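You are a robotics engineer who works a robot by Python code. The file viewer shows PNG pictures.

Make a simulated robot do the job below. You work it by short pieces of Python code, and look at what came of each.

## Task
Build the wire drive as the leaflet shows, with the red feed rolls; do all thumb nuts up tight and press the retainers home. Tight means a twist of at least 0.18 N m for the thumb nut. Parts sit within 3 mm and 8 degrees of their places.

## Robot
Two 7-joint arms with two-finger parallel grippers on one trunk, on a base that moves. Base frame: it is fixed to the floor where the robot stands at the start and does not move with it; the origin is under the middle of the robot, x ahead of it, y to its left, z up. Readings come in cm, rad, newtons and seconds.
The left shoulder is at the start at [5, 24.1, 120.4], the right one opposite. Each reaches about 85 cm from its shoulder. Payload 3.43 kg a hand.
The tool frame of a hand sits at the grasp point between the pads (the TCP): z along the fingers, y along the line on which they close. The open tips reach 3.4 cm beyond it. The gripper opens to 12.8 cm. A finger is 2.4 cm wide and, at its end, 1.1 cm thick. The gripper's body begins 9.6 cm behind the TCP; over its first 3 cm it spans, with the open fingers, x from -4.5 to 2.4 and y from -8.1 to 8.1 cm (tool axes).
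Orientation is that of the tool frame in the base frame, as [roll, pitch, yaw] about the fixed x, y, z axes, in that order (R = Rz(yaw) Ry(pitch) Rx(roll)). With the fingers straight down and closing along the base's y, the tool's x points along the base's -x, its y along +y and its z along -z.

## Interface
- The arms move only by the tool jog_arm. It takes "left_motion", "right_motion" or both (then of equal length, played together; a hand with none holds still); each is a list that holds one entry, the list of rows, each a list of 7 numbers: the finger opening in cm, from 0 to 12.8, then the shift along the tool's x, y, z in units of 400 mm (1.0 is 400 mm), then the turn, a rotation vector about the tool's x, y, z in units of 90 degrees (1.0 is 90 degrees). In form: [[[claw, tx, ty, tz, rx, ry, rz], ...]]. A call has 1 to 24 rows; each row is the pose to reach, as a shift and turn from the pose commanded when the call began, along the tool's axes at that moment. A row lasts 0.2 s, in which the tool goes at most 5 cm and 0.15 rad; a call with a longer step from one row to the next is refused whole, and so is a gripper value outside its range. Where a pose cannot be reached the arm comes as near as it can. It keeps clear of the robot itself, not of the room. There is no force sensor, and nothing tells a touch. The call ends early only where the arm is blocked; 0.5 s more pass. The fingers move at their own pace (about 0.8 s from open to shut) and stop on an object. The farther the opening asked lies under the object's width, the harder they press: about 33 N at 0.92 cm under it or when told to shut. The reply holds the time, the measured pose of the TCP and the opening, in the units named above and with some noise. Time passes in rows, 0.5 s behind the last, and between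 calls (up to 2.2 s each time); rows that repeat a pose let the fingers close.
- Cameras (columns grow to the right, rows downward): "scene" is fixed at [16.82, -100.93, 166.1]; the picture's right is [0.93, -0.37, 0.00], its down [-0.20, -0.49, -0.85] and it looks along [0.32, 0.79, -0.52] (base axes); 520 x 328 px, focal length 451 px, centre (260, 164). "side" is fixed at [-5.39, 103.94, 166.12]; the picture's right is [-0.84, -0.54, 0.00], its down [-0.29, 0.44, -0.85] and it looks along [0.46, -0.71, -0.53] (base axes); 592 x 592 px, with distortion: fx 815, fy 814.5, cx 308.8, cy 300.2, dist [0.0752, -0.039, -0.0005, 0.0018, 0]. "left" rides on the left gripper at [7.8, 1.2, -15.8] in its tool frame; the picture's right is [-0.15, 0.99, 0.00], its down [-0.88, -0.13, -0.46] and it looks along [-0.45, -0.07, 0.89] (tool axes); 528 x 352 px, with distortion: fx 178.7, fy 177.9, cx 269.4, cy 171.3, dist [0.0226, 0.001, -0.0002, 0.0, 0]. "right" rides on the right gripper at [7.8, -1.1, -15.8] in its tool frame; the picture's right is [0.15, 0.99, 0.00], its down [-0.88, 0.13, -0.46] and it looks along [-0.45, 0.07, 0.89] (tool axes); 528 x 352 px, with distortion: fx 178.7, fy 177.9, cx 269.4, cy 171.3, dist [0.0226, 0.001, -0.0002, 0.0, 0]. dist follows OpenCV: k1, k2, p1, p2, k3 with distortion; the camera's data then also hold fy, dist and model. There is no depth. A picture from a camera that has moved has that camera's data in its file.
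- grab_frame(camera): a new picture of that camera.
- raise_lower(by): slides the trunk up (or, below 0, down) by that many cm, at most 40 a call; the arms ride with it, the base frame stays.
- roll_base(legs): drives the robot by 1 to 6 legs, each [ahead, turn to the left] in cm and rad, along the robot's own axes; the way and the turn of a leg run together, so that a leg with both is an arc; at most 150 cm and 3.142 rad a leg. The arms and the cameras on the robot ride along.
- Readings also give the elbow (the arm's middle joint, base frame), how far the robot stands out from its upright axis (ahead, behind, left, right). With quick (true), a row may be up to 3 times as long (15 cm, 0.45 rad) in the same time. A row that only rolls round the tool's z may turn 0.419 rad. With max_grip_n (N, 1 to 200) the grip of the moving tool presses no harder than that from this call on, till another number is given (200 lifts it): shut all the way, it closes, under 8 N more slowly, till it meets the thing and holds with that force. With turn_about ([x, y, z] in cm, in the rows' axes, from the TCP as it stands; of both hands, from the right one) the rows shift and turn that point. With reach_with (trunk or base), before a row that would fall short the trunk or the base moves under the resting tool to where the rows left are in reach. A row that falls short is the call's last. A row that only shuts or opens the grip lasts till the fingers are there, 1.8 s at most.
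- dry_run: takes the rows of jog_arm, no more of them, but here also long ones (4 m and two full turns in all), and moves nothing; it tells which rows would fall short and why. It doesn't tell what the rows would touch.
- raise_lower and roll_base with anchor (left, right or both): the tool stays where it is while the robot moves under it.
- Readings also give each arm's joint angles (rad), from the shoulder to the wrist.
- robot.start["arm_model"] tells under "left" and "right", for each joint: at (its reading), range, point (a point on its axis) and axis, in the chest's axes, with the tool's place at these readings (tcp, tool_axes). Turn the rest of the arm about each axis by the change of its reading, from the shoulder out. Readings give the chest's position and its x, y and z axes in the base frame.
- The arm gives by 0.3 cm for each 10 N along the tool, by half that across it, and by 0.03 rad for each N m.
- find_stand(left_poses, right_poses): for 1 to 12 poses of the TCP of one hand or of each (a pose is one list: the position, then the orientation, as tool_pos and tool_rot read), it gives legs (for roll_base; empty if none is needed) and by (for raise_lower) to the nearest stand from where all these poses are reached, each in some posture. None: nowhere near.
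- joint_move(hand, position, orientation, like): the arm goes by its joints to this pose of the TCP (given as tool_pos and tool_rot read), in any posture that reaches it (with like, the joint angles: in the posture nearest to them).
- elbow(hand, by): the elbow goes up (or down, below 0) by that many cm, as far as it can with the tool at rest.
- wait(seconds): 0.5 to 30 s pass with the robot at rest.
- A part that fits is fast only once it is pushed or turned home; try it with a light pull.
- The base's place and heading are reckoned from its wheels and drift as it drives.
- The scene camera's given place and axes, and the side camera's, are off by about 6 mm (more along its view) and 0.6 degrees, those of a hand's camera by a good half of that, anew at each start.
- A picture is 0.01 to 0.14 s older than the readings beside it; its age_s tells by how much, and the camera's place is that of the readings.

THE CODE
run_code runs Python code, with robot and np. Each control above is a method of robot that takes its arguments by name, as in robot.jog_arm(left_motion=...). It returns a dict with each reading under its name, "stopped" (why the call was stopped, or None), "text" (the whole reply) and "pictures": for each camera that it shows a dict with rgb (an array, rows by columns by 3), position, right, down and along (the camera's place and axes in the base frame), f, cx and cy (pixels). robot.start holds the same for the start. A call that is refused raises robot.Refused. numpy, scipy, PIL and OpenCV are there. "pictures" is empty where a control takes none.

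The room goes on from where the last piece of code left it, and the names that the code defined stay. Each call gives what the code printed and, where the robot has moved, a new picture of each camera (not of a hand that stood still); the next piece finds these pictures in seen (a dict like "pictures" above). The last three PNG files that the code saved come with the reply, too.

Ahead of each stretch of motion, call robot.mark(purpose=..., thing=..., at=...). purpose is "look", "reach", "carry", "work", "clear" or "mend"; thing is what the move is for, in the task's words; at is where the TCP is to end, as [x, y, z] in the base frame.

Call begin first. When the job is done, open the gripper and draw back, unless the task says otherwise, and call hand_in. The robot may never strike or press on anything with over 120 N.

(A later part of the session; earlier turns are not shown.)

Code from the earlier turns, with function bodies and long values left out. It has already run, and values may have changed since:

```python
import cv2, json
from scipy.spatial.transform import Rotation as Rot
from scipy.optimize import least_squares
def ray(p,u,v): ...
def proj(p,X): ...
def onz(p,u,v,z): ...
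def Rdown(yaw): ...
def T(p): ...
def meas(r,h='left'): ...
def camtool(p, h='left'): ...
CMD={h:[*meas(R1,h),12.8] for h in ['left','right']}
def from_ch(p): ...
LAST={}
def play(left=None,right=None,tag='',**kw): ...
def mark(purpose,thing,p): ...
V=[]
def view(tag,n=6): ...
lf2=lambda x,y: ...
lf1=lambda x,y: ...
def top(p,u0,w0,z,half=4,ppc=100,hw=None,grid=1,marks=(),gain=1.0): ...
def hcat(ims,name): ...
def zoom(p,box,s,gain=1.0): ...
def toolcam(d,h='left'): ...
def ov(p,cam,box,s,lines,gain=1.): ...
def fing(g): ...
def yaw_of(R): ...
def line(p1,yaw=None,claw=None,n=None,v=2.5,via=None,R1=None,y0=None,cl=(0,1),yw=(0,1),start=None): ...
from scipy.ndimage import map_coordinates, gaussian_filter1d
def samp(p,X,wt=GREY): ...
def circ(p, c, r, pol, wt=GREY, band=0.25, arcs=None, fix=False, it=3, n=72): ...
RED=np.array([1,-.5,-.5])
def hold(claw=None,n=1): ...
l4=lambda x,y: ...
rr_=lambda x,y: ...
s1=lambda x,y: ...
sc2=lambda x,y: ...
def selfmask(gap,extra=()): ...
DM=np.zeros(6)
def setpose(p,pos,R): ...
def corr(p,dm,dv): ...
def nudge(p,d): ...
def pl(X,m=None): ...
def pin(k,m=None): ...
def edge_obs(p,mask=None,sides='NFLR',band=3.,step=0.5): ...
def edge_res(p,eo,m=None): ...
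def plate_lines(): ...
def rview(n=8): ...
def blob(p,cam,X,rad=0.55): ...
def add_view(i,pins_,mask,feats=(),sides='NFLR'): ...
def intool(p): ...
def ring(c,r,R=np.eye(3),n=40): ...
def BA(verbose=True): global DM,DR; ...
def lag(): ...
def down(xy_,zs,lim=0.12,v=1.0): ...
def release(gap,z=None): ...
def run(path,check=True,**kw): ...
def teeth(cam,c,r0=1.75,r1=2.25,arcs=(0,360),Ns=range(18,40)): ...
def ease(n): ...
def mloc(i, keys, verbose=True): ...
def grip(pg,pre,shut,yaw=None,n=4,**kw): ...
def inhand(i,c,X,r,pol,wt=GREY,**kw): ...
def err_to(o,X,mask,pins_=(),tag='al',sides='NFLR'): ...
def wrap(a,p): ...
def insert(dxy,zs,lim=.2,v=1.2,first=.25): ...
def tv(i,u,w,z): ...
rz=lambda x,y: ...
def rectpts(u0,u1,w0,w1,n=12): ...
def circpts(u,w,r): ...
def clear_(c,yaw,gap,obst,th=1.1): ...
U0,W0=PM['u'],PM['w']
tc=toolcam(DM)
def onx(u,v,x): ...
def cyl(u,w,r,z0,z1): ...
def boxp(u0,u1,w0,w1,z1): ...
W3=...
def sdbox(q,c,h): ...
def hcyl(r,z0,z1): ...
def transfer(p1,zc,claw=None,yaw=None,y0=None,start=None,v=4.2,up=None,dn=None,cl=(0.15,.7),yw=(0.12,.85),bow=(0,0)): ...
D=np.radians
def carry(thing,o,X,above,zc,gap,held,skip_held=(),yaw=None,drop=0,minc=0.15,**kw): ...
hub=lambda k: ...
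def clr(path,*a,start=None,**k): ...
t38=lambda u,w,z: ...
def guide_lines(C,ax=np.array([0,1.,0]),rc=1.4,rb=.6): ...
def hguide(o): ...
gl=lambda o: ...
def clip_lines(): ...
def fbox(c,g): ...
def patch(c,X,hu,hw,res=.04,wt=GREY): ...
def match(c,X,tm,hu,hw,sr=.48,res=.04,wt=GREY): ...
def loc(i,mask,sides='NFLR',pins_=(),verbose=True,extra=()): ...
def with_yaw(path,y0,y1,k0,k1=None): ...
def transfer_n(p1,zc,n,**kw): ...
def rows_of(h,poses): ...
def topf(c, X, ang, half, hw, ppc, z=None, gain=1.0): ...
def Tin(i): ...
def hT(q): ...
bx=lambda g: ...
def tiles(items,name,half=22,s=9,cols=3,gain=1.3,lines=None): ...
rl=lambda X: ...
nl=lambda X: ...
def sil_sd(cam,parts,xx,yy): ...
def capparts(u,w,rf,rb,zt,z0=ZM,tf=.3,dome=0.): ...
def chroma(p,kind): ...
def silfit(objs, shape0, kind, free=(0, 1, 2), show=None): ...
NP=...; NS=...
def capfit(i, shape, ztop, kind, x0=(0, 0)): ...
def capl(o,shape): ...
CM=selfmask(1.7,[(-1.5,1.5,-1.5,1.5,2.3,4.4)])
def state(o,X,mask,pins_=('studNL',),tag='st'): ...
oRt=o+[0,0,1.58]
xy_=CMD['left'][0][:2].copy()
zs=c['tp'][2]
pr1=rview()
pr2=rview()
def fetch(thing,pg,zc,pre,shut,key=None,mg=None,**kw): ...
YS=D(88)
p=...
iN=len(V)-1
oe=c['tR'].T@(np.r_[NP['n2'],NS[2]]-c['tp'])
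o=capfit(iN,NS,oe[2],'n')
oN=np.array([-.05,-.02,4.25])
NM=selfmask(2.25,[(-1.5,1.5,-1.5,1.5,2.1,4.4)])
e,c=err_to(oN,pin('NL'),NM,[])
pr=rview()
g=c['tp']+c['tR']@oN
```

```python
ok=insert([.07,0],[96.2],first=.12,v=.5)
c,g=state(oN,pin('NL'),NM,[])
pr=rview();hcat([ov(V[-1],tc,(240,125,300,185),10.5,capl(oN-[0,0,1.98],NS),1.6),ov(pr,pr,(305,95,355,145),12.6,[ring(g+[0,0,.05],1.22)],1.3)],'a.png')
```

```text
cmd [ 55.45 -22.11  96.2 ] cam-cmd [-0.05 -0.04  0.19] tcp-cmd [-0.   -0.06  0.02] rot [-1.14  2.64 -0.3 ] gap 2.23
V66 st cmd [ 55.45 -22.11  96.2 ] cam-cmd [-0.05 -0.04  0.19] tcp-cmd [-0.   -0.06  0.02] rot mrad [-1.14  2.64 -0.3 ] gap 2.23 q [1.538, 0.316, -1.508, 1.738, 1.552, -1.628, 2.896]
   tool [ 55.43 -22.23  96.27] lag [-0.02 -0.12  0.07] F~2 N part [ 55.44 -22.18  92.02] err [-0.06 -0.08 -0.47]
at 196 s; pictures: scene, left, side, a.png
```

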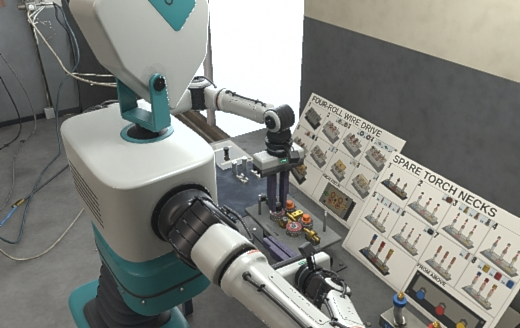

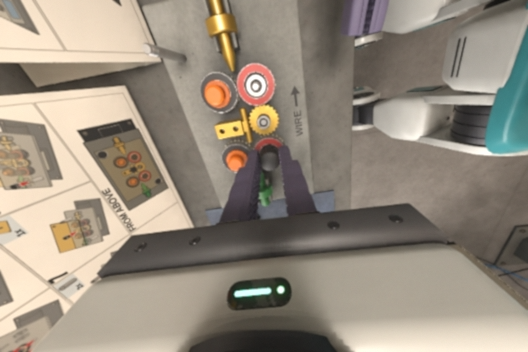

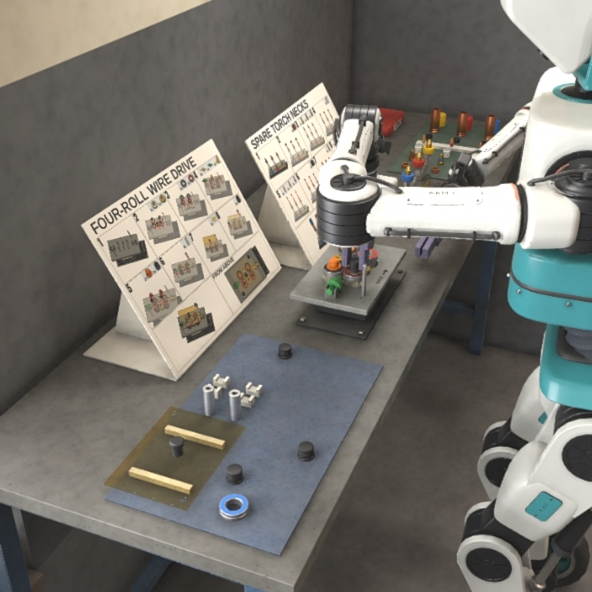

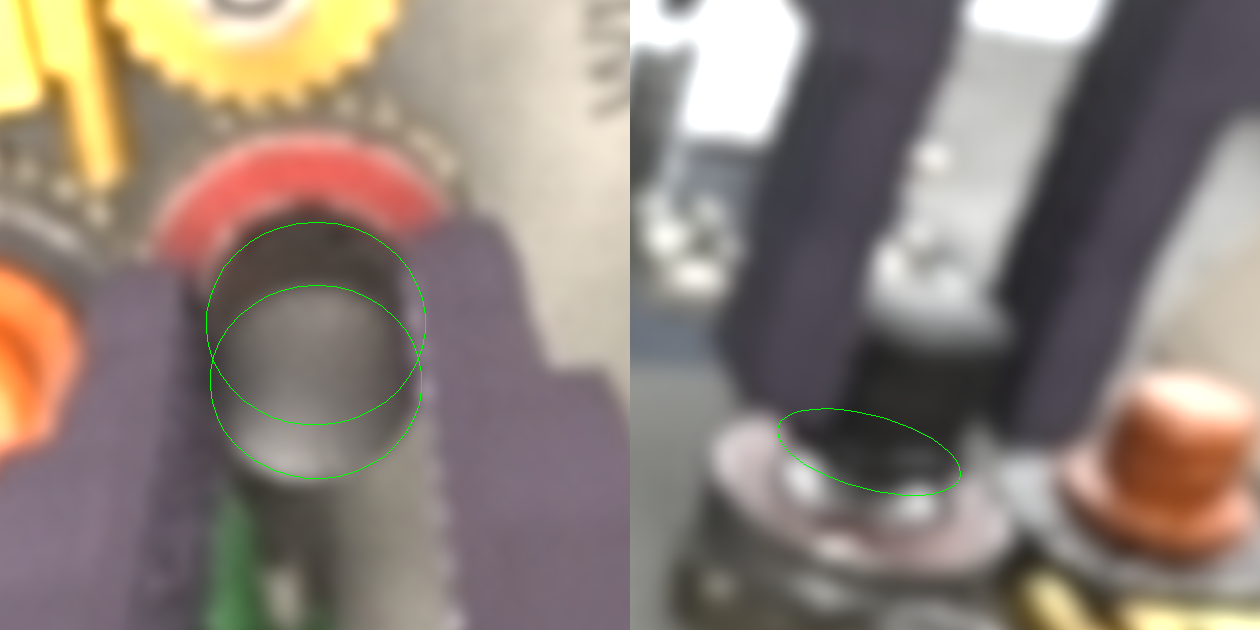

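```python
YAW={'y':YS}
def spin_rows(p,y0,y1,claw,step=.405):
    n=int(np.ceil(abs(y1-y0)/step));return [(np.array(p,float),Rdown(y0+(y1-y0)*(k+1)/n),claw) for k in range(n)]
def yawlag():
    r=LAST['r'];p=T(robot.grab_frame(camera='left')['pictures']['left']);a,A=camtool(p);b,Bm=meas(r);Rc=CMD['left'][1]
    l1=Rot.from_matrix(A@Rc.T).as_rotvec()[2];l2=Rot.from_matrix(Bm@Rc.T).as_rotvec()[2];print('   yaw lag mrad cam %.1f tcp %.1f'%(l1*1e3,l2*1e3),'q7',r['left_joint angles'][6],'gap',r['left_finger_gap']);return (l1+l2)/2
mark('work','thumb nut',[55.45,-22.1,95.9])
pz=np.array([55.44,-22.09,95.95]);YE=YS-5.66
path=[(pz,Rdown(YS),0.)]*1+spin_rows(pz,YS,YE,0.)
r=run(path);print(r['text'][-420:]);yawlag()
c,g=state(oN,pin('NL'),NM,[])
pr=rview();hcat([ov(V[-1],tc,(240,125,300,185),10.5,capl(oN-[0,0,1.98],NS),1.6),ov(pr,pr,(305,95,355,145),12.6,[ring(g+[0,0,.05],1.22)],1.3)],'a.png')
```

```text
t_joint angles: [0.648, 1.335, -1.381, 2.173, -0.213, 0.508, -2.124]
right_elbow: [42.46, -73.56, 111.92]
left joints allow a turn about the tool's z of: [0.175, -5.76]
trunk travel left (down, up): [-36.1, 4.0]
robot x, y, heading: [19.04, -24.01, 0.244]
stands out: [48.3, 28.0, 37.0, 60.2]
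chest position: [18.81, -24.01, 118.98]
chest axes: [[0.9705, 0.2409, 0.0007], [-0.2409, 0.9705, 0.0], [-0.0007, -0.0002, 1.0]]
   yaw lag mrad cam -0.5 tcp -1.5 q7 -2.765 gap 2.23
V67 st cmd [ 55.44 -22.09  95.95] cam-cmd [-0.08 -0.07  0.16] tcp-cmd [-0.03 -0.03  0.31] rot mrad [ 0.12  2.59 -0.54] gap 2.23 q [1.557, 0.316, -1.534, 1.735, 1.567, -1.607, -2.765]
   tool [ 55.46 -22.24  96.14] lag [ 0.02 -0.15  0.19] F~6 N part [ 55.44 -22.18  91.89] err [-0.06 -0.08 -0.6 ]
at 200 s; pictures: scene, left, side, a.png
```

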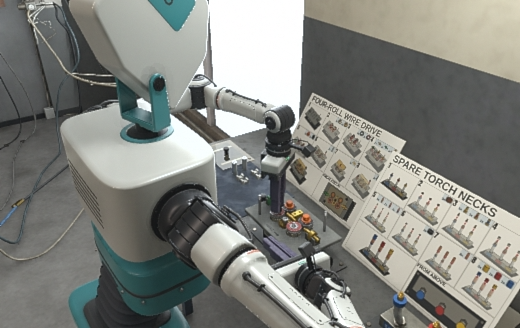

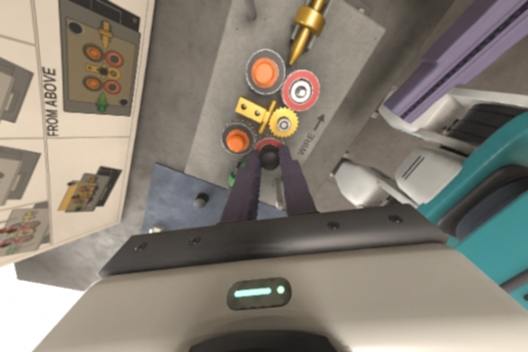

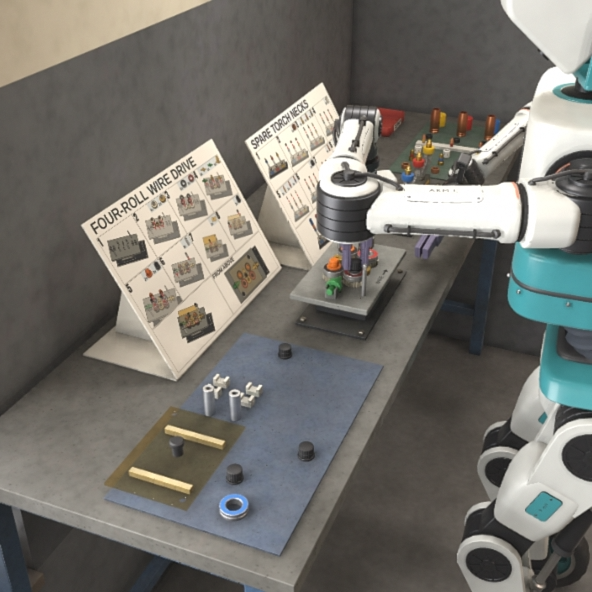

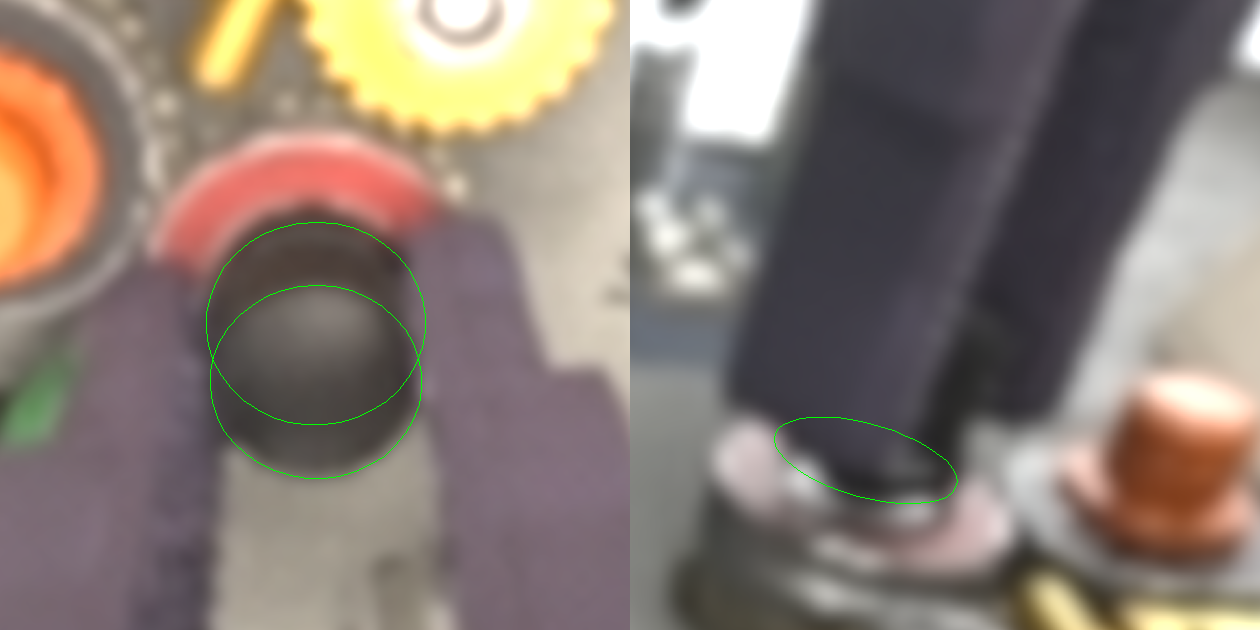

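```python
def stroke(xy_,ztool,y_from,y_start,ang=5.66,feed=.12,opening=3.0,**kw):
    p=np.array([xy_[0],xy_[1],ztool]);R=CMD['left'][1]
    run([(p,R,0.),(p,R,opening)]+spin_rows(p,y_from,y_start,opening)+[(p,Rdown(y_start),0.)],check=False,**kw);l0=yawlag()
    q=p-[0,0,feed];run([(q,Rdown(y_start),0.)]+spin_rows(q,y_start,y_start-ang,0.),check=False);return l0,yawlag()
xyN=[55.42,-22.12];zt=c['tp'][2];HIST=[]
for k in range(2):
    l0,l1=stroke(xyN,zt,YE,YS)
    c,g=state(oN,pin('NL'),NM,[]);zt=.6*c['tp'][2]+.4*(zt-.11);HIST.append((l0,l1,c['tp'][2]))
    if l1-l0>.006: break
pr=rview();hcat([ov(V[-1],tc,(240,125,300,185),10.5,capl(oN-[0,0,1.98],NS),1.6),ov(pr,pr,(305,95,355,145),12.6,[ring(g+[0,0,.05],1.22)],1.3)],'a.png')
```

```text
yaw lag mrad cam 2.4 tcp 1.7 q7 2.904 gap 2.23
   yaw lag mrad cam -4.2 tcp -4.5 q7 -2.768 gap 2.23
V68 st cmd [ 55.42 -22.12  96.02] cam-cmd [-0.01 -0.09  0.1 ] tcp-cmd [-0.12  0.04  0.01] rot mrad [ 0.44  2.8  -4.21] gap 2.23 q [1.559, 0.316, -1.531, 1.737, 1.569, -1.611, -2.768]
   tool [ 55.45 -22.23  96.08] lag [ 0.03 -0.11  0.05] F~2 N part [ 55.43 -22.17  91.83] err [-0.07 -0.07 -0.66]
   yaw lag mrad cam 0.2 tcp -2.3 q7 2.899 gap 2.22
   yaw lag mrad cam -7.6 tcp -6.5 q7 -2.768 gap 2.22
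V69 st cmd [ 55.42 -22.12  95.94] cam-cmd [-0.1   0.01  0.09] tcp-cmd [-0.09 -0.09  0.06] rot mrad [ 1.7   3.73 -7.64] gap 2.22 q [1.569, 0.318, -1.546, 1.738, 1.578, -1.597, -2.768]
   tool [ 55.44 -22.2   95.99] lag [ 0.02 -0.08  0.05] F~2 N part [ 55.41 -22.13  91.74] err [-0.09 -0.03 -0.75]
at 217 s; pictures: scene, side, a.png
```

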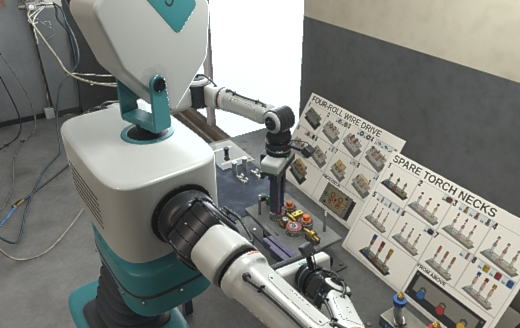

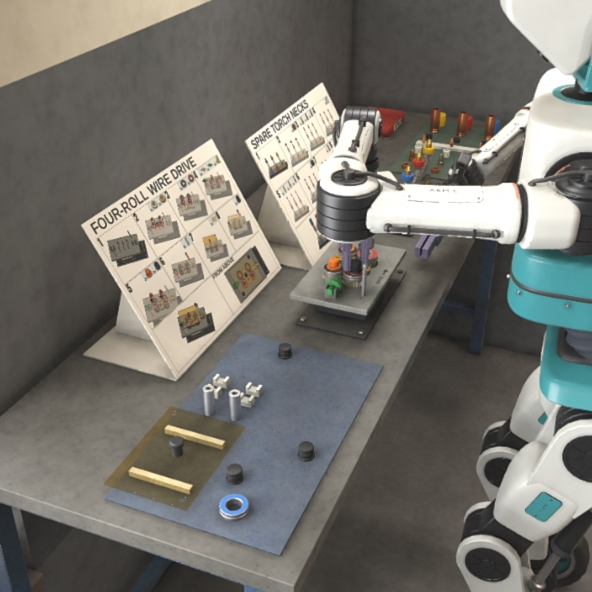

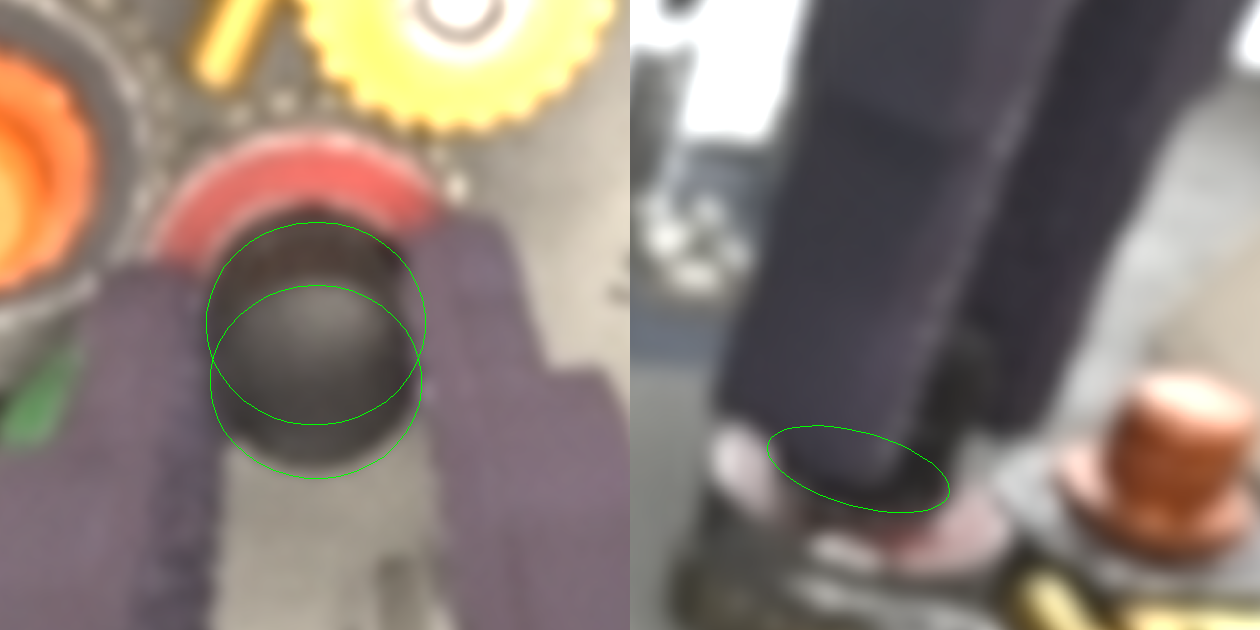

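```python
prA=pr
l0,l1=stroke(xyN,95.97,YE,YS,feed=.1)
c,g=state(oN,pin('NL'),NM,[])
pr=rview();hcat([ov(V[-1],tc,(240,125,300,185),10.5,capl(oN-[0,0,1.98],NS),1.6),ov(pr,pr,(305,95,355,145),12.6,[ring(g+[0,0,.05],1.22)],1.3)],'a.png')
```

```text
yaw lag mrad cam 5.0 tcp 2.7 q7 2.902 gap 2.23
   yaw lag mrad cam -0.2 tcp -2.5 q7 -2.768 gap 2.23
V70 st cmd [ 55.42 -22.12  95.87] cam-cmd [-0.17  0.01 -0.02] tcp-cmd [ 0.01  0.07 -0.03] rot mrad [ 2.97  9.49 -0.24] gap 2.23 q [1.562, 0.316, -1.546, 1.733, 1.574, -1.6, -2.768]
   tool [ 55.44 -22.15  95.86] lag [ 0.02 -0.03 -0.01] F~-0 N part [ 55.39 -22.09  91.61] err [-0.11  0.01 -0.88]
at 225 s; pictures: scene, side, a.png
```

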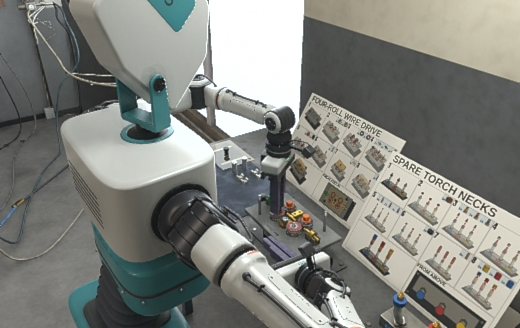

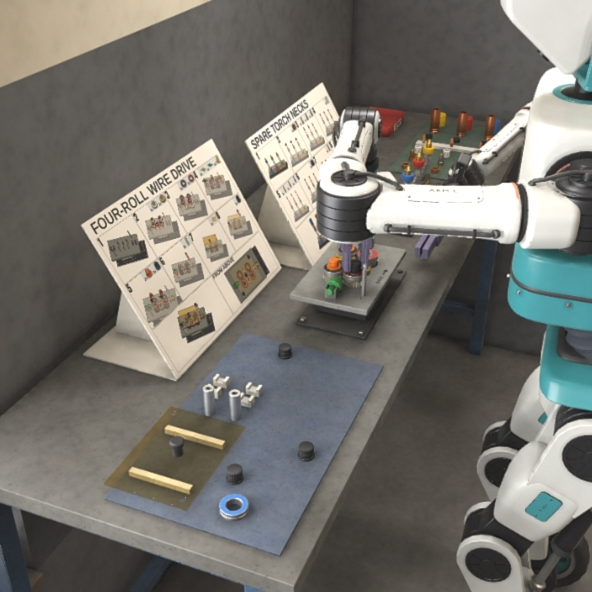

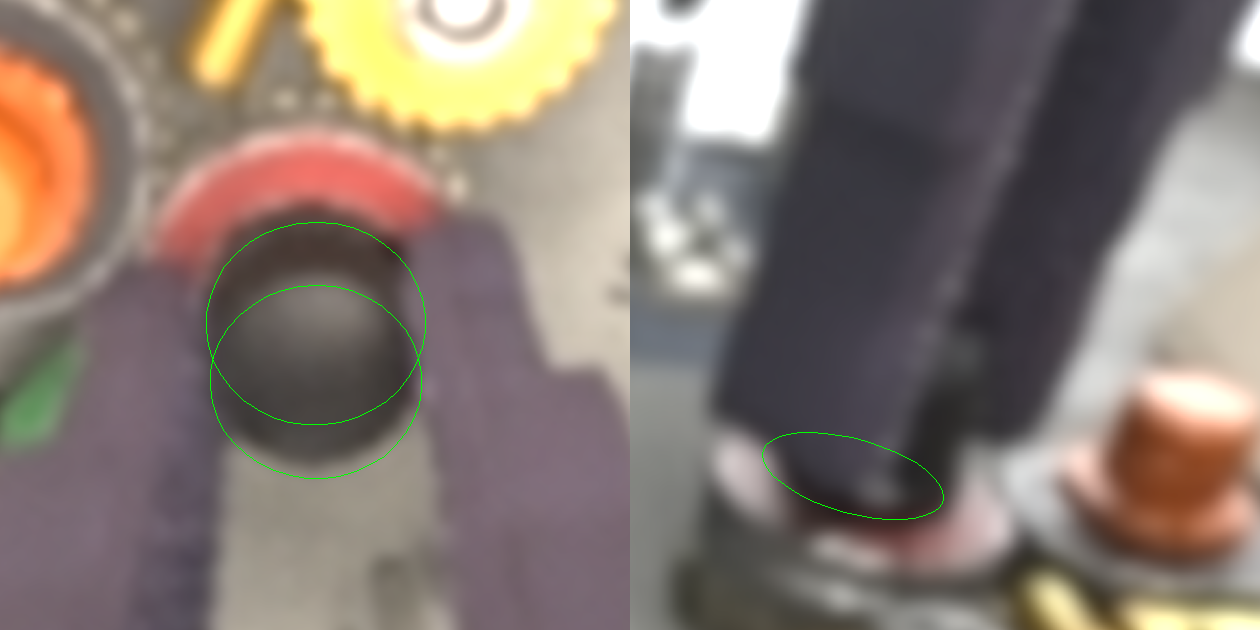

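```python
def nut_h(i,verbose=True):
    q=intool(V[i]);zt=V[i]['cmd'][0][2]
    A,ra,ea=circ(q,[0,0,4.35],1.88,-1,RED,arcs=[(-38,38)],fix=True,band=.35)
    xs=np.arange(-1.8,-.4,.01);g=np.mean([samp(q,np.c_[xs,0*xs+y,0*xs+2.3]) for y in(-.15,0,.15)],0);d=-gaussian_filter1d(g,5,order=1);xe=(d**4*xs).sum()/(d**4).sum()
    xs2=np.arange(1.2,2.6,.01);g=np.mean([samp(q,np.c_[xs2,0*xs2+y,0*xs2+4.35],RED) for y in(-.3,0,.3)],0);g=np.clip(g-g.max()*.3,0,None);xr=(g*xs2).sum()/g.sum()
    if verbose: print(i,'red ring centre',A[:2],'ring mid',round(xr,3),'nut far edge',round(xe,3),'diff',round(xr*(18.1/20.15)-xe,3))
for i in (66,67,68,69,70): nut_h(i)
ims=[zoom(V[i],(252,135,288,175),8,2.2) for i in(67,68,69,70)];hcat(ims,'a.png')
hcat([zoom(x,(312,112,346,142),18,2.0) for x in(prA,pr)],'b.png')
```

```text
66 red ring centre [ 0.11 -0.07] ring mid 1.726 nut far edge -1.164 diff 2.714
67 red ring centre [ 0.09 -0.07] ring mid 1.627 nut far edge -1.122 diff 2.583
68 red ring centre [ 0.09 -0.07] ring mid 1.625 nut far edge -1.087 diff 2.547
69 red ring centre [ 0.11 -0.07] ring mid 1.642 nut far edge -1.048 diff 2.523
70 red ring centre [ 0.12 -0.07] ring mid 1.648 nut far edge -0.986 diff 2.466
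at 225 s; pictures: a.png, b.png
```

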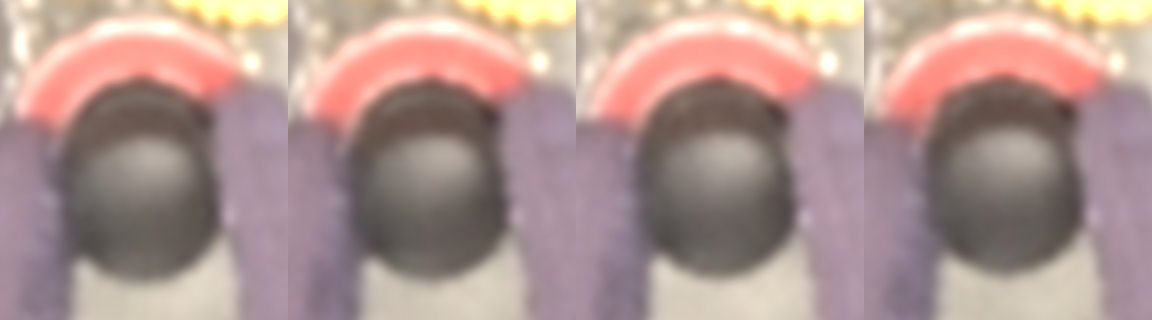

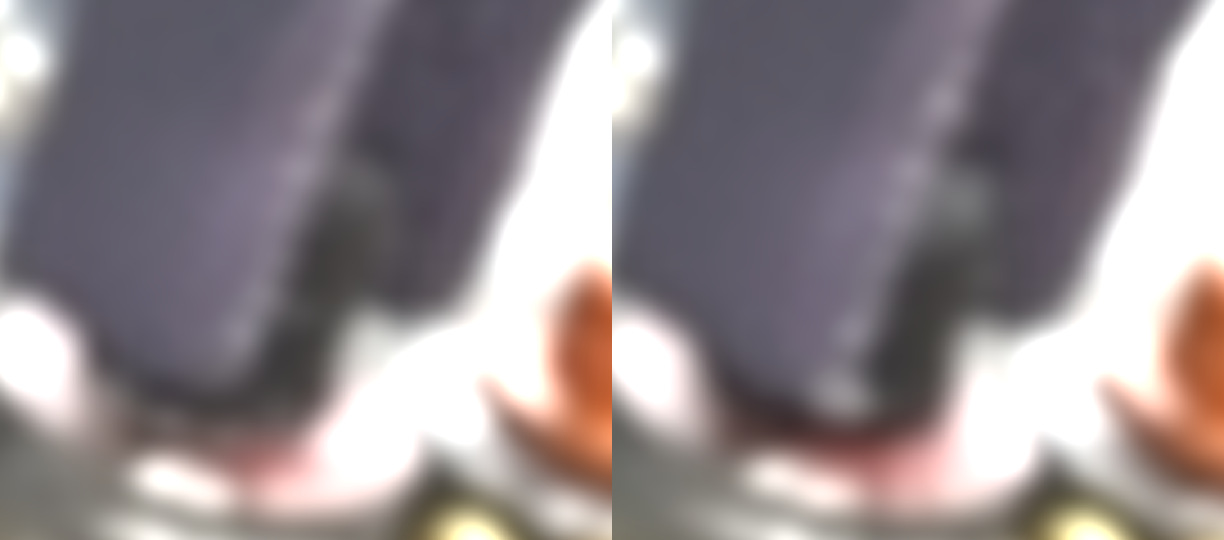

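```python
l0,l1=stroke(xyN,95.9,YE,YS,feed=.08)
c,g=state(oN,pin('NL'),NM,[]);nut_h(len(V)-1)
pr=rview();hcat([zoom(V[-1],(252,135,288,175),13,2.2),zoom(pr,(312,112,346,142),18,2.0)],'a.png')
```

```text
yaw lag mrad cam 4.9 tcp 4.7 q7 2.901 gap 2.23
   yaw lag mrad cam 0.8 tcp -1.5 q7 -2.763 gap 2.21
V71 st cmd [ 55.42 -22.12  95.82] cam-cmd [-0.   -0.22  0.01] tcp-cmd [-0.03 -0.08  0.07] rot mrad [-5.94 -0.11  0.8 ] gap 2.21 q [1.566, 0.319, -1.548, 1.74, 1.571, -1.587, -2.763]
   tool [ 55.5  -22.31  95.83] lag [ 0.08 -0.19  0.01] F~0 N part [ 55.49 -22.28  91.58] err [-0.01 -0.17 -0.91]
71 red ring centre [-0.07 -0.07] ring mid 1.5 nut far edge -1.191 diff 2.538
at 234 s; pictures: scene, side, a.png
```

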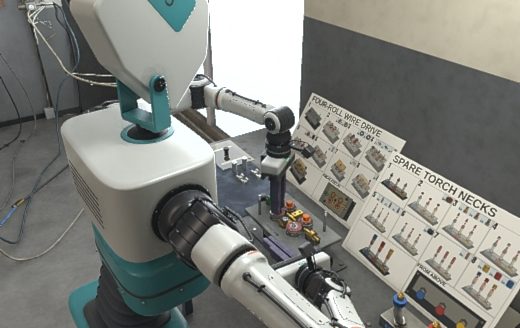

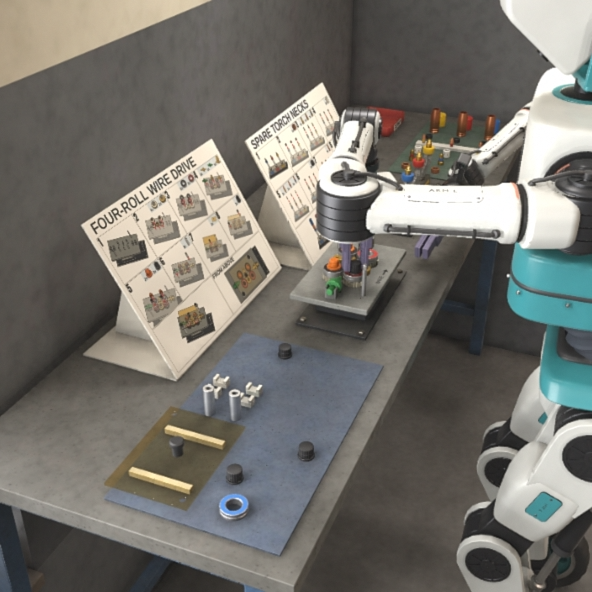

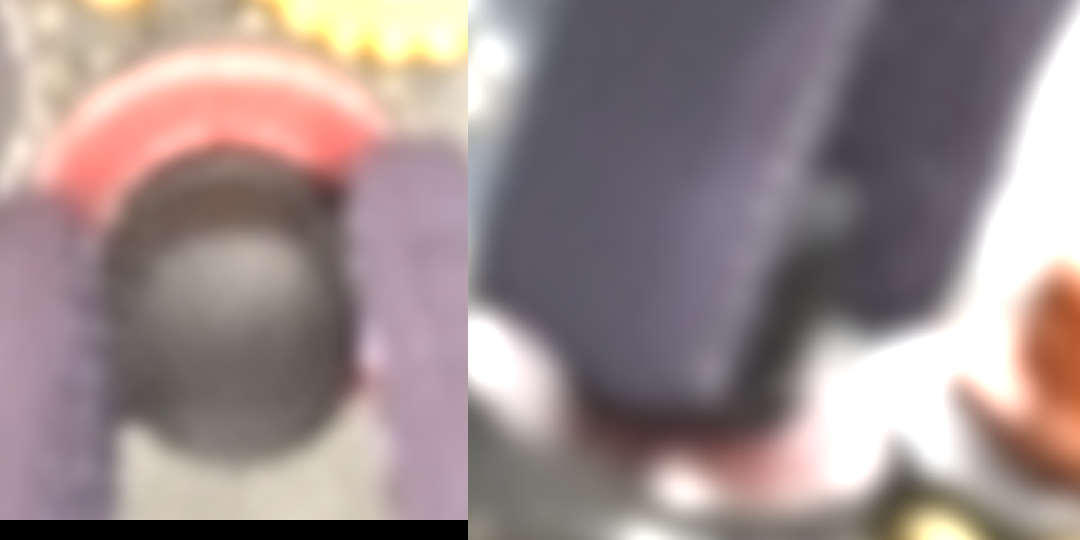

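```python
pz=CMD['left'][0].copy()
run([(pz,Rdown(YE),0.)]+spin_rows(pz,YE,YE-.16,0.,step=.06),check=False,max_grip_n=200);la=yawlag();p=view('twist',4);nut_h(len(V)-1)
run(release(3.0),check=False);lb=yawlag();print('stored torque ~',(la-lb)/.03)
```

```text
yaw lag mrad cam 5.3 tcp 3.5 q7 -2.916 gap 2.18
V72 twist cmd [ 55.42 -22.12  95.82] cam-cmd [ 0.03 -0.19 -0.  ] tcp-cmd [-0.06  0.07 -0.03] rot mrad [-4.51  1.39  5.28] gap 2.18 q [1.562, 0.319, -1.546, 1.742, 1.569, -1.592, -2.916]
72 red ring centre [-0.02 -0.11] ring mid 1.548 nut far edge -1.119 diff 2.51
   yaw lag mrad cam 5.9 tcp 1.5 q7 -2.922 gap 2.99
stored torque ~ 0.02282621327553058
at 235 s; pictures: scene, left, side
```

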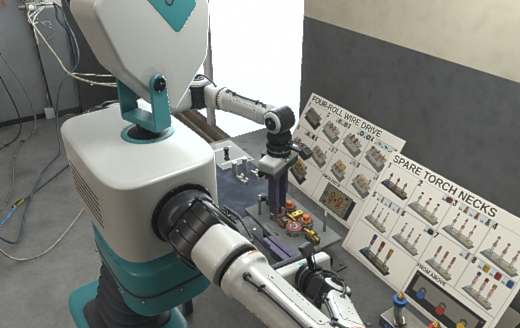

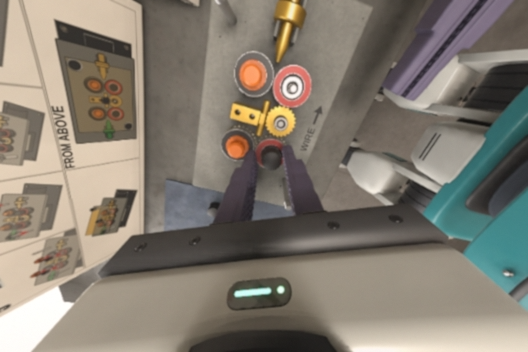

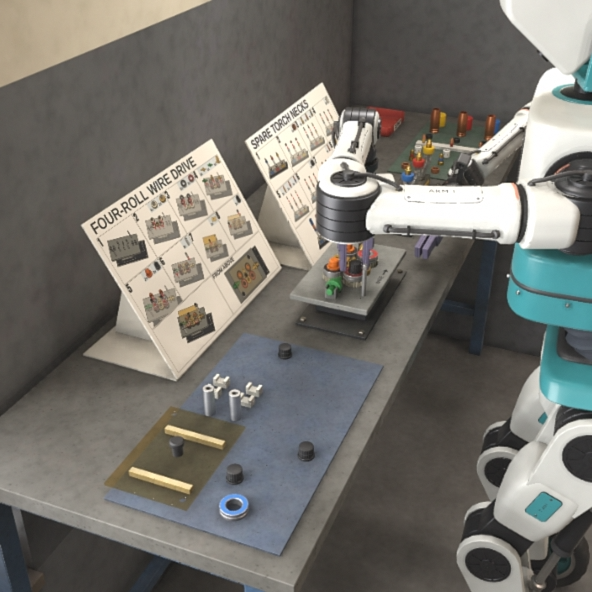

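```python
def relpose(i,j,gaps=None):
    # small motion of the left camera from view i to view j, by optical flow on the static scene
    a=cv2.cvtColor(V[i]['rgb'],cv2.COLOR_RGB2GRAY);b=cv2.cvtColor(V[j]['rgb'],cv2.COLOR_RGB2GRAY)
    m=cv2.dilate(selfmask(V[i]['r']['left_finger_gap'],[(-1.5,1.5,-1.5,1.5,2,4.4)])|selfmask(V[j]['r']['left_finger_gap']),np.ones((13,13),np.uint8))
    ca=corr(V[i],DM,np.zeros(6));P=cv2.goodFeaturesToTrack(a,400,.01,5,mask=1-m)
    Q,st,_=cv2.calcOpticalFlowPyrLK(a,b,P,None,winSize=(13,13),maxLevel=2,criteria=(3,50,1e-3));P=P[st[:,0]>0,0];Q=Q[st[:,0]>0,0];X=[];Z=[]
    for p_,q_ in zip(P,Q):
        Y=onz(ca,*p_,90.5)
        if abs(Y[0]-U0)<7.6 and abs(Y[1]-W0)<12.7: X.append(Y);Z.append(q_);continue
        d=ray(ca,*p_);nL=np.array([-26.3,0,14.7]);t=((np.array([76,0,82.2])-ca['position'])@nL)/(d@nL);Y=ca['position']+t*d
        if t>0 and 82.5<Y[2]<107 and -60<Y[1]<10: X.append(Y);Z.append(q_)
    X=np.array(X);Z=np.array(Z);so=least_squares(lambda x:(proj(corr(V[i],DM,x),X)-Z).ravel(),np.zeros(6),loss='cauchy',f_scale=.1,x_scale='jac')
    print('   rel',i,j,'shift',so.x[:3],'rot mrad',so.x[3:]*1000,len(X),np.median(abs(so.fun)).round(2));return so.x
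p=view('released',6)
relpose(72,73)
for i in(68,69,70,71): relpose(67,i)
hcat([zoom(V[72],(245,130,295,180),12,2.2),zoom(V[73],(245,130,295,180),12,2.2)],'a.png')
```

```text
V73 released cmd [ 55.42 -22.12  95.82] cam-cmd [ 0.06 -0.    0.09] tcp-cmd [0.09 0.09 0.07] rot mrad [-1.74  0.93  5.91] gap 2.99 q [1.562, 0.319, -1.545, 1.737, 1.569, -1.592, -2.922]
   rel 72 73 shift [0.17 0.06 0.01] rot mrad [-0.73  0.28 -4.12] 292 0.06
   rel 67 68 shift [-0.01  0.02 -0.08] rot mrad [ 0.53  0.34 -4.81] 293 0.07
   rel 67 69 shift [-0.03  0.05 -0.17] rot mrad [ 1.08  0.98 -5.13] 293 0.06
   rel 67 70 shift [-0.03  0.08 -0.27] rot mrad [2.7  5.81 0.33] 290 0.07
   rel 67 71 shift [ 0.04 -0.06 -0.34] rot mrad [-4.79 -2.9  -0.28] 293 0.11
at 235 s; pictures: a.png
```

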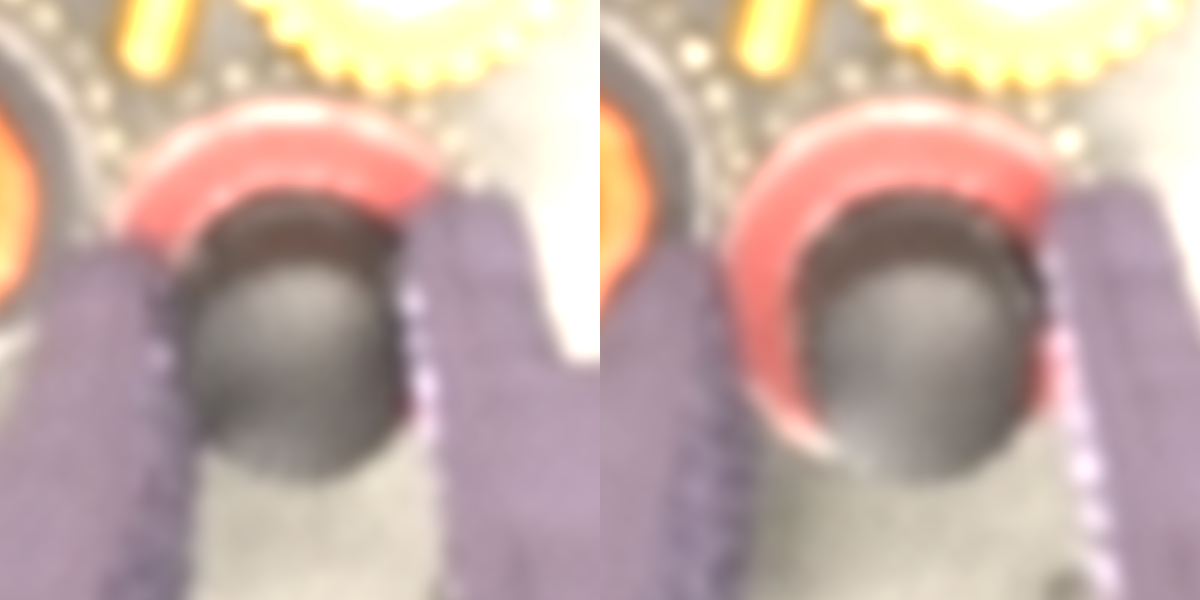

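```python
pz=np.array([55.34,-22.14,95.82]);y0=YE-.16
run([(pz,Rdown(y0),3.0)]+spin_rows(pz,y0,YS,3.0)+[(pz,Rdown(YS),0.)],check=False);yawlag();view('regrip',4);q0=LAST['r']['left_joint angles'][6]
ys=YS
for k in range(2):
    run(spin_rows(pz,ys,ys-.8,0.,step=.2),check=False);ys-=.8;yawlag();print('   q7 lag',LAST['r']['left_joint angles'][6]-(q0+ys-YS));view('twist',4)
run(release(3.0),check=False);yawlag();view('released',4);x=relpose(len(V)-2,len(V)-1);print('stored torque',-x[5]/.03)
```

```text
yaw lag mrad cam 5.1 tcp 3.7 q7 2.904 gap 2.16
V74 regrip cmd [ 55.34 -22.14  95.82] cam-cmd [ 0.07  0.01 -0.02] tcp-cmd [ 0.08 -0.01  0.01] rot mrad [0.62 2.06 5.08] gap 2.16 q [1.567, 0.316, -1.545, 1.738, 1.574, -1.597, 2.904]
   yaw lag mrad cam 5.4 tcp 3.7 q7 2.108 gap 2.18
   q7 lag 0.004000000000000448
V75 twist cmd [ 55.34 -22.14  95.82] cam-cmd [-0.02  0.03  0.09] tcp-cmd [ 0.04 -0.05  0.01] rot mrad [0.11 0.72 5.35] gap 2.18 q [1.564, 0.318, -1.548, 1.744, 1.567, -1.593, 2.108]
   yaw lag mrad cam 8.5 tcp 6.7 q7 1.309 gap 2.19
   q7 lag 0.0050000000000001155
V76 twist cmd [ 55.34 -22.14  95.82] cam-cmd [ 0.   -0.01  0.04] tcp-cmd [ 0.04 -0.01  0.02] rot mrad [-3.08 -1.98  8.53] gap 2.19 q [1.548, 0.321, -1.531, 1.747, 1.555, -1.604, 1.309]
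   yaw lag mrad cam 0.6 tcp -0.3 q7 1.3 gap 2.95
V77 released cmd [ 55.34 -22.14  95.82] cam-cmd [0.03 0.01 0.05] tcp-cmd [ 0.03 -0.    0.02] rot mrad [-2.14  0.77  0.62] gap 2.95 q [1.548, 0.321, -1.531, 1.747, 1.555, -1.604, 1.3]
   rel 76 77 shift [-0.03 -0.    0.02] rot mrad [  2.09  -1.67 -10.37] 55 0.08
stored torque 0.34558107735332905
at 243 s; pictures: scene, left, side
```

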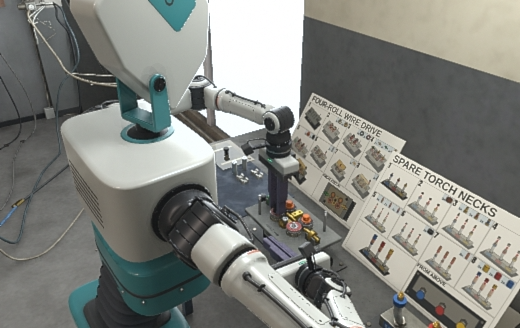

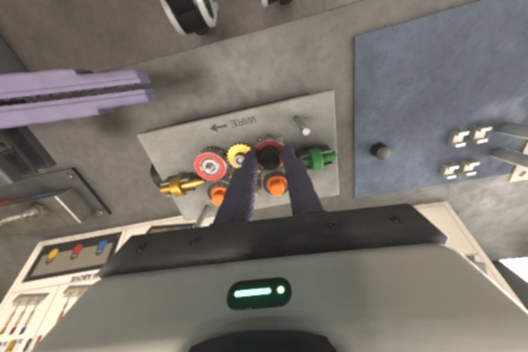

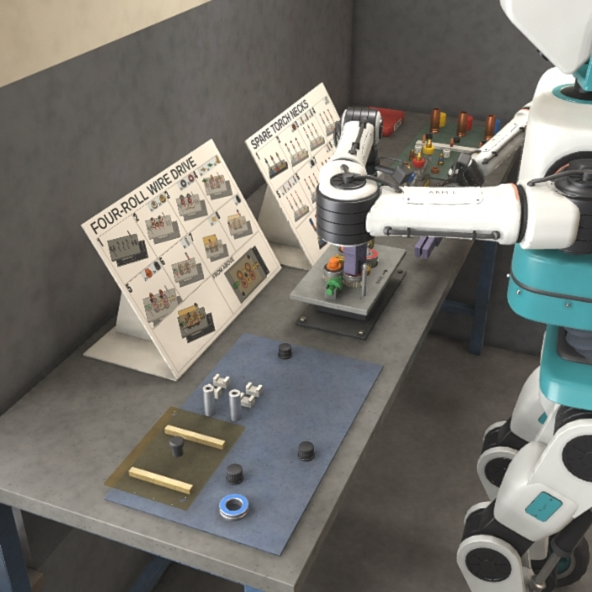

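```python
W3['nutNL']=np.concatenate([cyl(*pin('NL')[:2],1.24,91.6,92),cyl(*pin('NL')[:2],1.12,92,93.6)])
YS=D(84)
mark('clear','thumb nut',[55.3,-22.1,99])
p=fetch('thumb nut',[NP['n1'][0],NP['n1'][1]+.03,86.42],100.2,3.4,0.0,key='nut1',yaw=YS,up=2.5,dn=3.5,bow=(1.5,0),yw=(.17,.87));iN=len(V)-1
c=corr(p,DM,np.r_[.05,.05,0,0,0,0]);oe=c['tR'].T@(np.r_[NP['n1'],NS[2]]-c['tp']);o=capfit(iN,NS,2.26,'n');print(oe,o)
ov(p,tc,(240,125,300,185),10.5,capl(o,NS),1.6).save('a.png')
assert 2.05<LAST['r']['left_finger_gap']<2.3
oN=np.array([o[0]+.02,-.02,4.23]);BIAS=np.array([.08,.02,0])
carry('thumb nut',oN,pin('NR'),.4,100.3,2.23,hcyl(1.24,2.2,4.3),drop=1.0,up=8,dn=1.2,bow=(1,0))
e,c=err_to(oN,pin('NR'),NM,[])
pr=rview();g=c['tp']+c['tR']@oN
hcat([ov(V[-1],c,(205,60,335,190),4.85,plate_lines()+clip_lines(),1.3),ov(pr,pr,(315,120,375,180),10.5,[ring(g+[0,0,.05],1.22),[g,g-[0,0,1.5]]],1.3)],'b.png')
```

```text
rows 21 clear [('nutNL', 0.31), ('NL', 1.02), ('rollNL', 1.12)]
V78 grip thumb nut cmd [62.05 -4.63 86.42] cam-cmd [-0.09 -0.16 -0.06] tcp-cmd [-0.08  0.09 -0.05] rot mrad [-1.64  0.09  0.99] gap 2.13 q [1.393, 0.686, -1.607, 1.606, 1.426, -1.428, 2.337]
[-0.09 -0.03  2.18] [-0.07 -0.02  2.26]
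rows 14 clear [('NR', 0.33), ('retFR', 1.08), ('rollNR', 1.22)]
V79 al cmd [ 55.41 -29.78  97.12] cam-cmd [ 0.03 -0.    0.  ] tcp-cmd [-0.    0.2   0.02] rot mrad [ 0.68 -0.33 -1.19] gap 2.13 q [1.602, 0.08, -1.545, 1.55, 1.602, -1.602, 2.878]
  loc 79 tool [ 55.45 -29.8   97.08] true-cmd [ 0.05 -0.02 -0.04] rot [ 0.28  0.   -0.99] n 78 rms 0.31 pts []
  part [ 55.48 -29.75  92.85] target [ 55.51 -29.71  92.49] err [-0.03 -0.04  0.36]
at 251 s; pictures: scene, left, side, a.png, b.png
```

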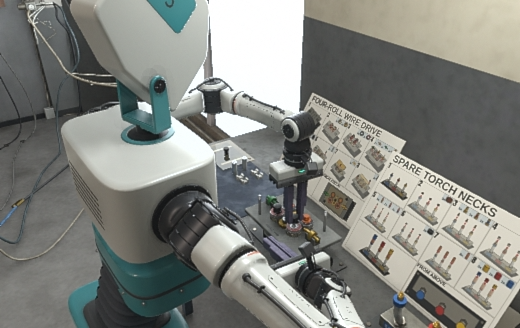

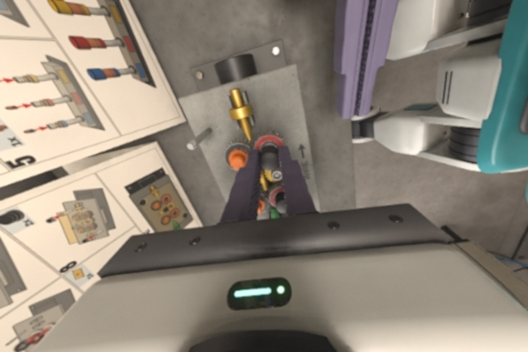

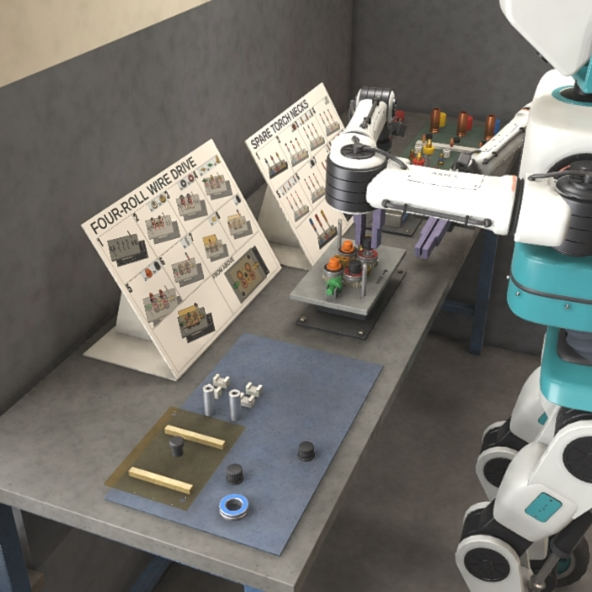

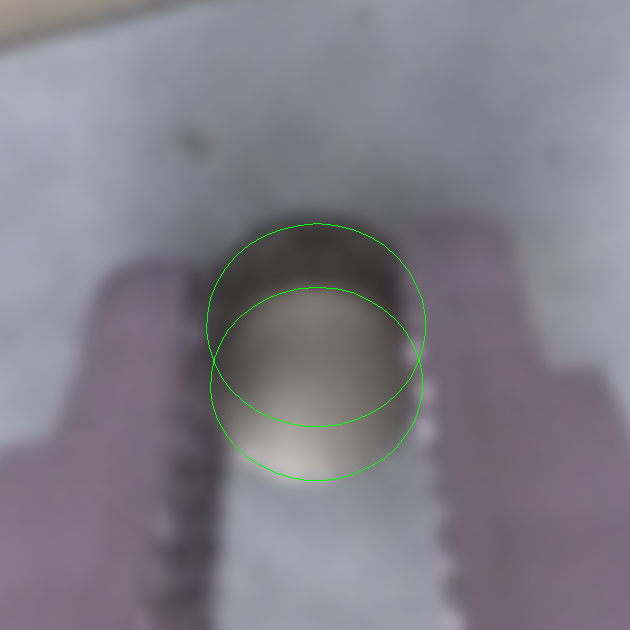

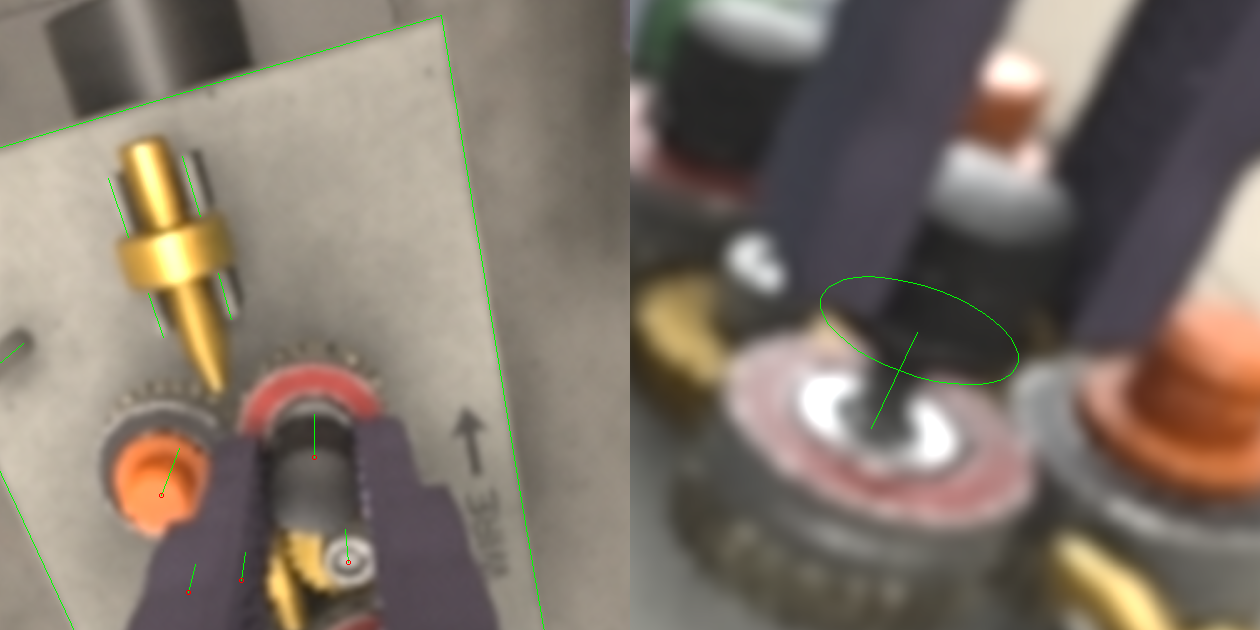

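```python
ok=insert([.01,.02],[96.0],first=.12,v=.5)
c,g=state(oN,pin('NR'),NM,[])
assert g[2]<92.2
mark('work','thumb nut',[55.42,-29.76,95.8])
pz=CMD['left'][0].copy();YE=YS-5.7
r=run(spin_rows(pz,YS,YE,0.,step=.41));yawlag()
c,g=state(oN,pin('NR'),NM,[]);nut_h(len(V)-1)
pr=rview();hcat([zoom(V[-1],(252,135,288,175),13,2.2),zoom(pr,(320,130,370,180),12,1.6)],'a.png')
```

```text
cmd [ 55.42 -29.76  96.  ] cam-cmd [-0.01  0.04  0.38] tcp-cmd [-0.04 -0.02  0.26] rot [0.38 0.11 0.4 ] gap 2.13
V80 st cmd [ 55.42 -29.76  96.  ] cam-cmd [-0.01  0.04  0.38] tcp-cmd [-0.04 -0.02  0.26] rot mrad [0.38 0.11 0.4 ] gap 2.13 q [1.588, 0.077, -1.555, 1.546, 1.588, -1.59, 2.876]
   tool [ 55.42 -29.84  96.27] lag [ 0.01 -0.08  0.27] F~9 N part [ 55.45 -29.79  92.04] err [-0.07 -0.08 -0.45]
   yaw lag mrad cam 1.3 tcp -1.7 q7 -2.824 gap 2.13
V81 st cmd [ 55.42 -29.76  96.  ] cam-cmd [-0.08 -0.08  0.26] tcp-cmd [-0.06  0.04  0.12] rot mrad [-1.24  1.92  1.32] gap 2.13 q [1.56, 0.079, -1.539, 1.548, 1.562, -1.6, -2.824]
   tool [ 55.47 -29.86  96.09] lag [ 0.05 -0.1   0.09] F~3 N part [ 55.45 -29.81  91.86] err [-0.06 -0.1  -0.63]
81 red ring centre [ 0.13 -0.03] ring mid 1.663 nut far edge -1.162 diff 2.656
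at 255 s; pictures: scene, left, side, a.png
```

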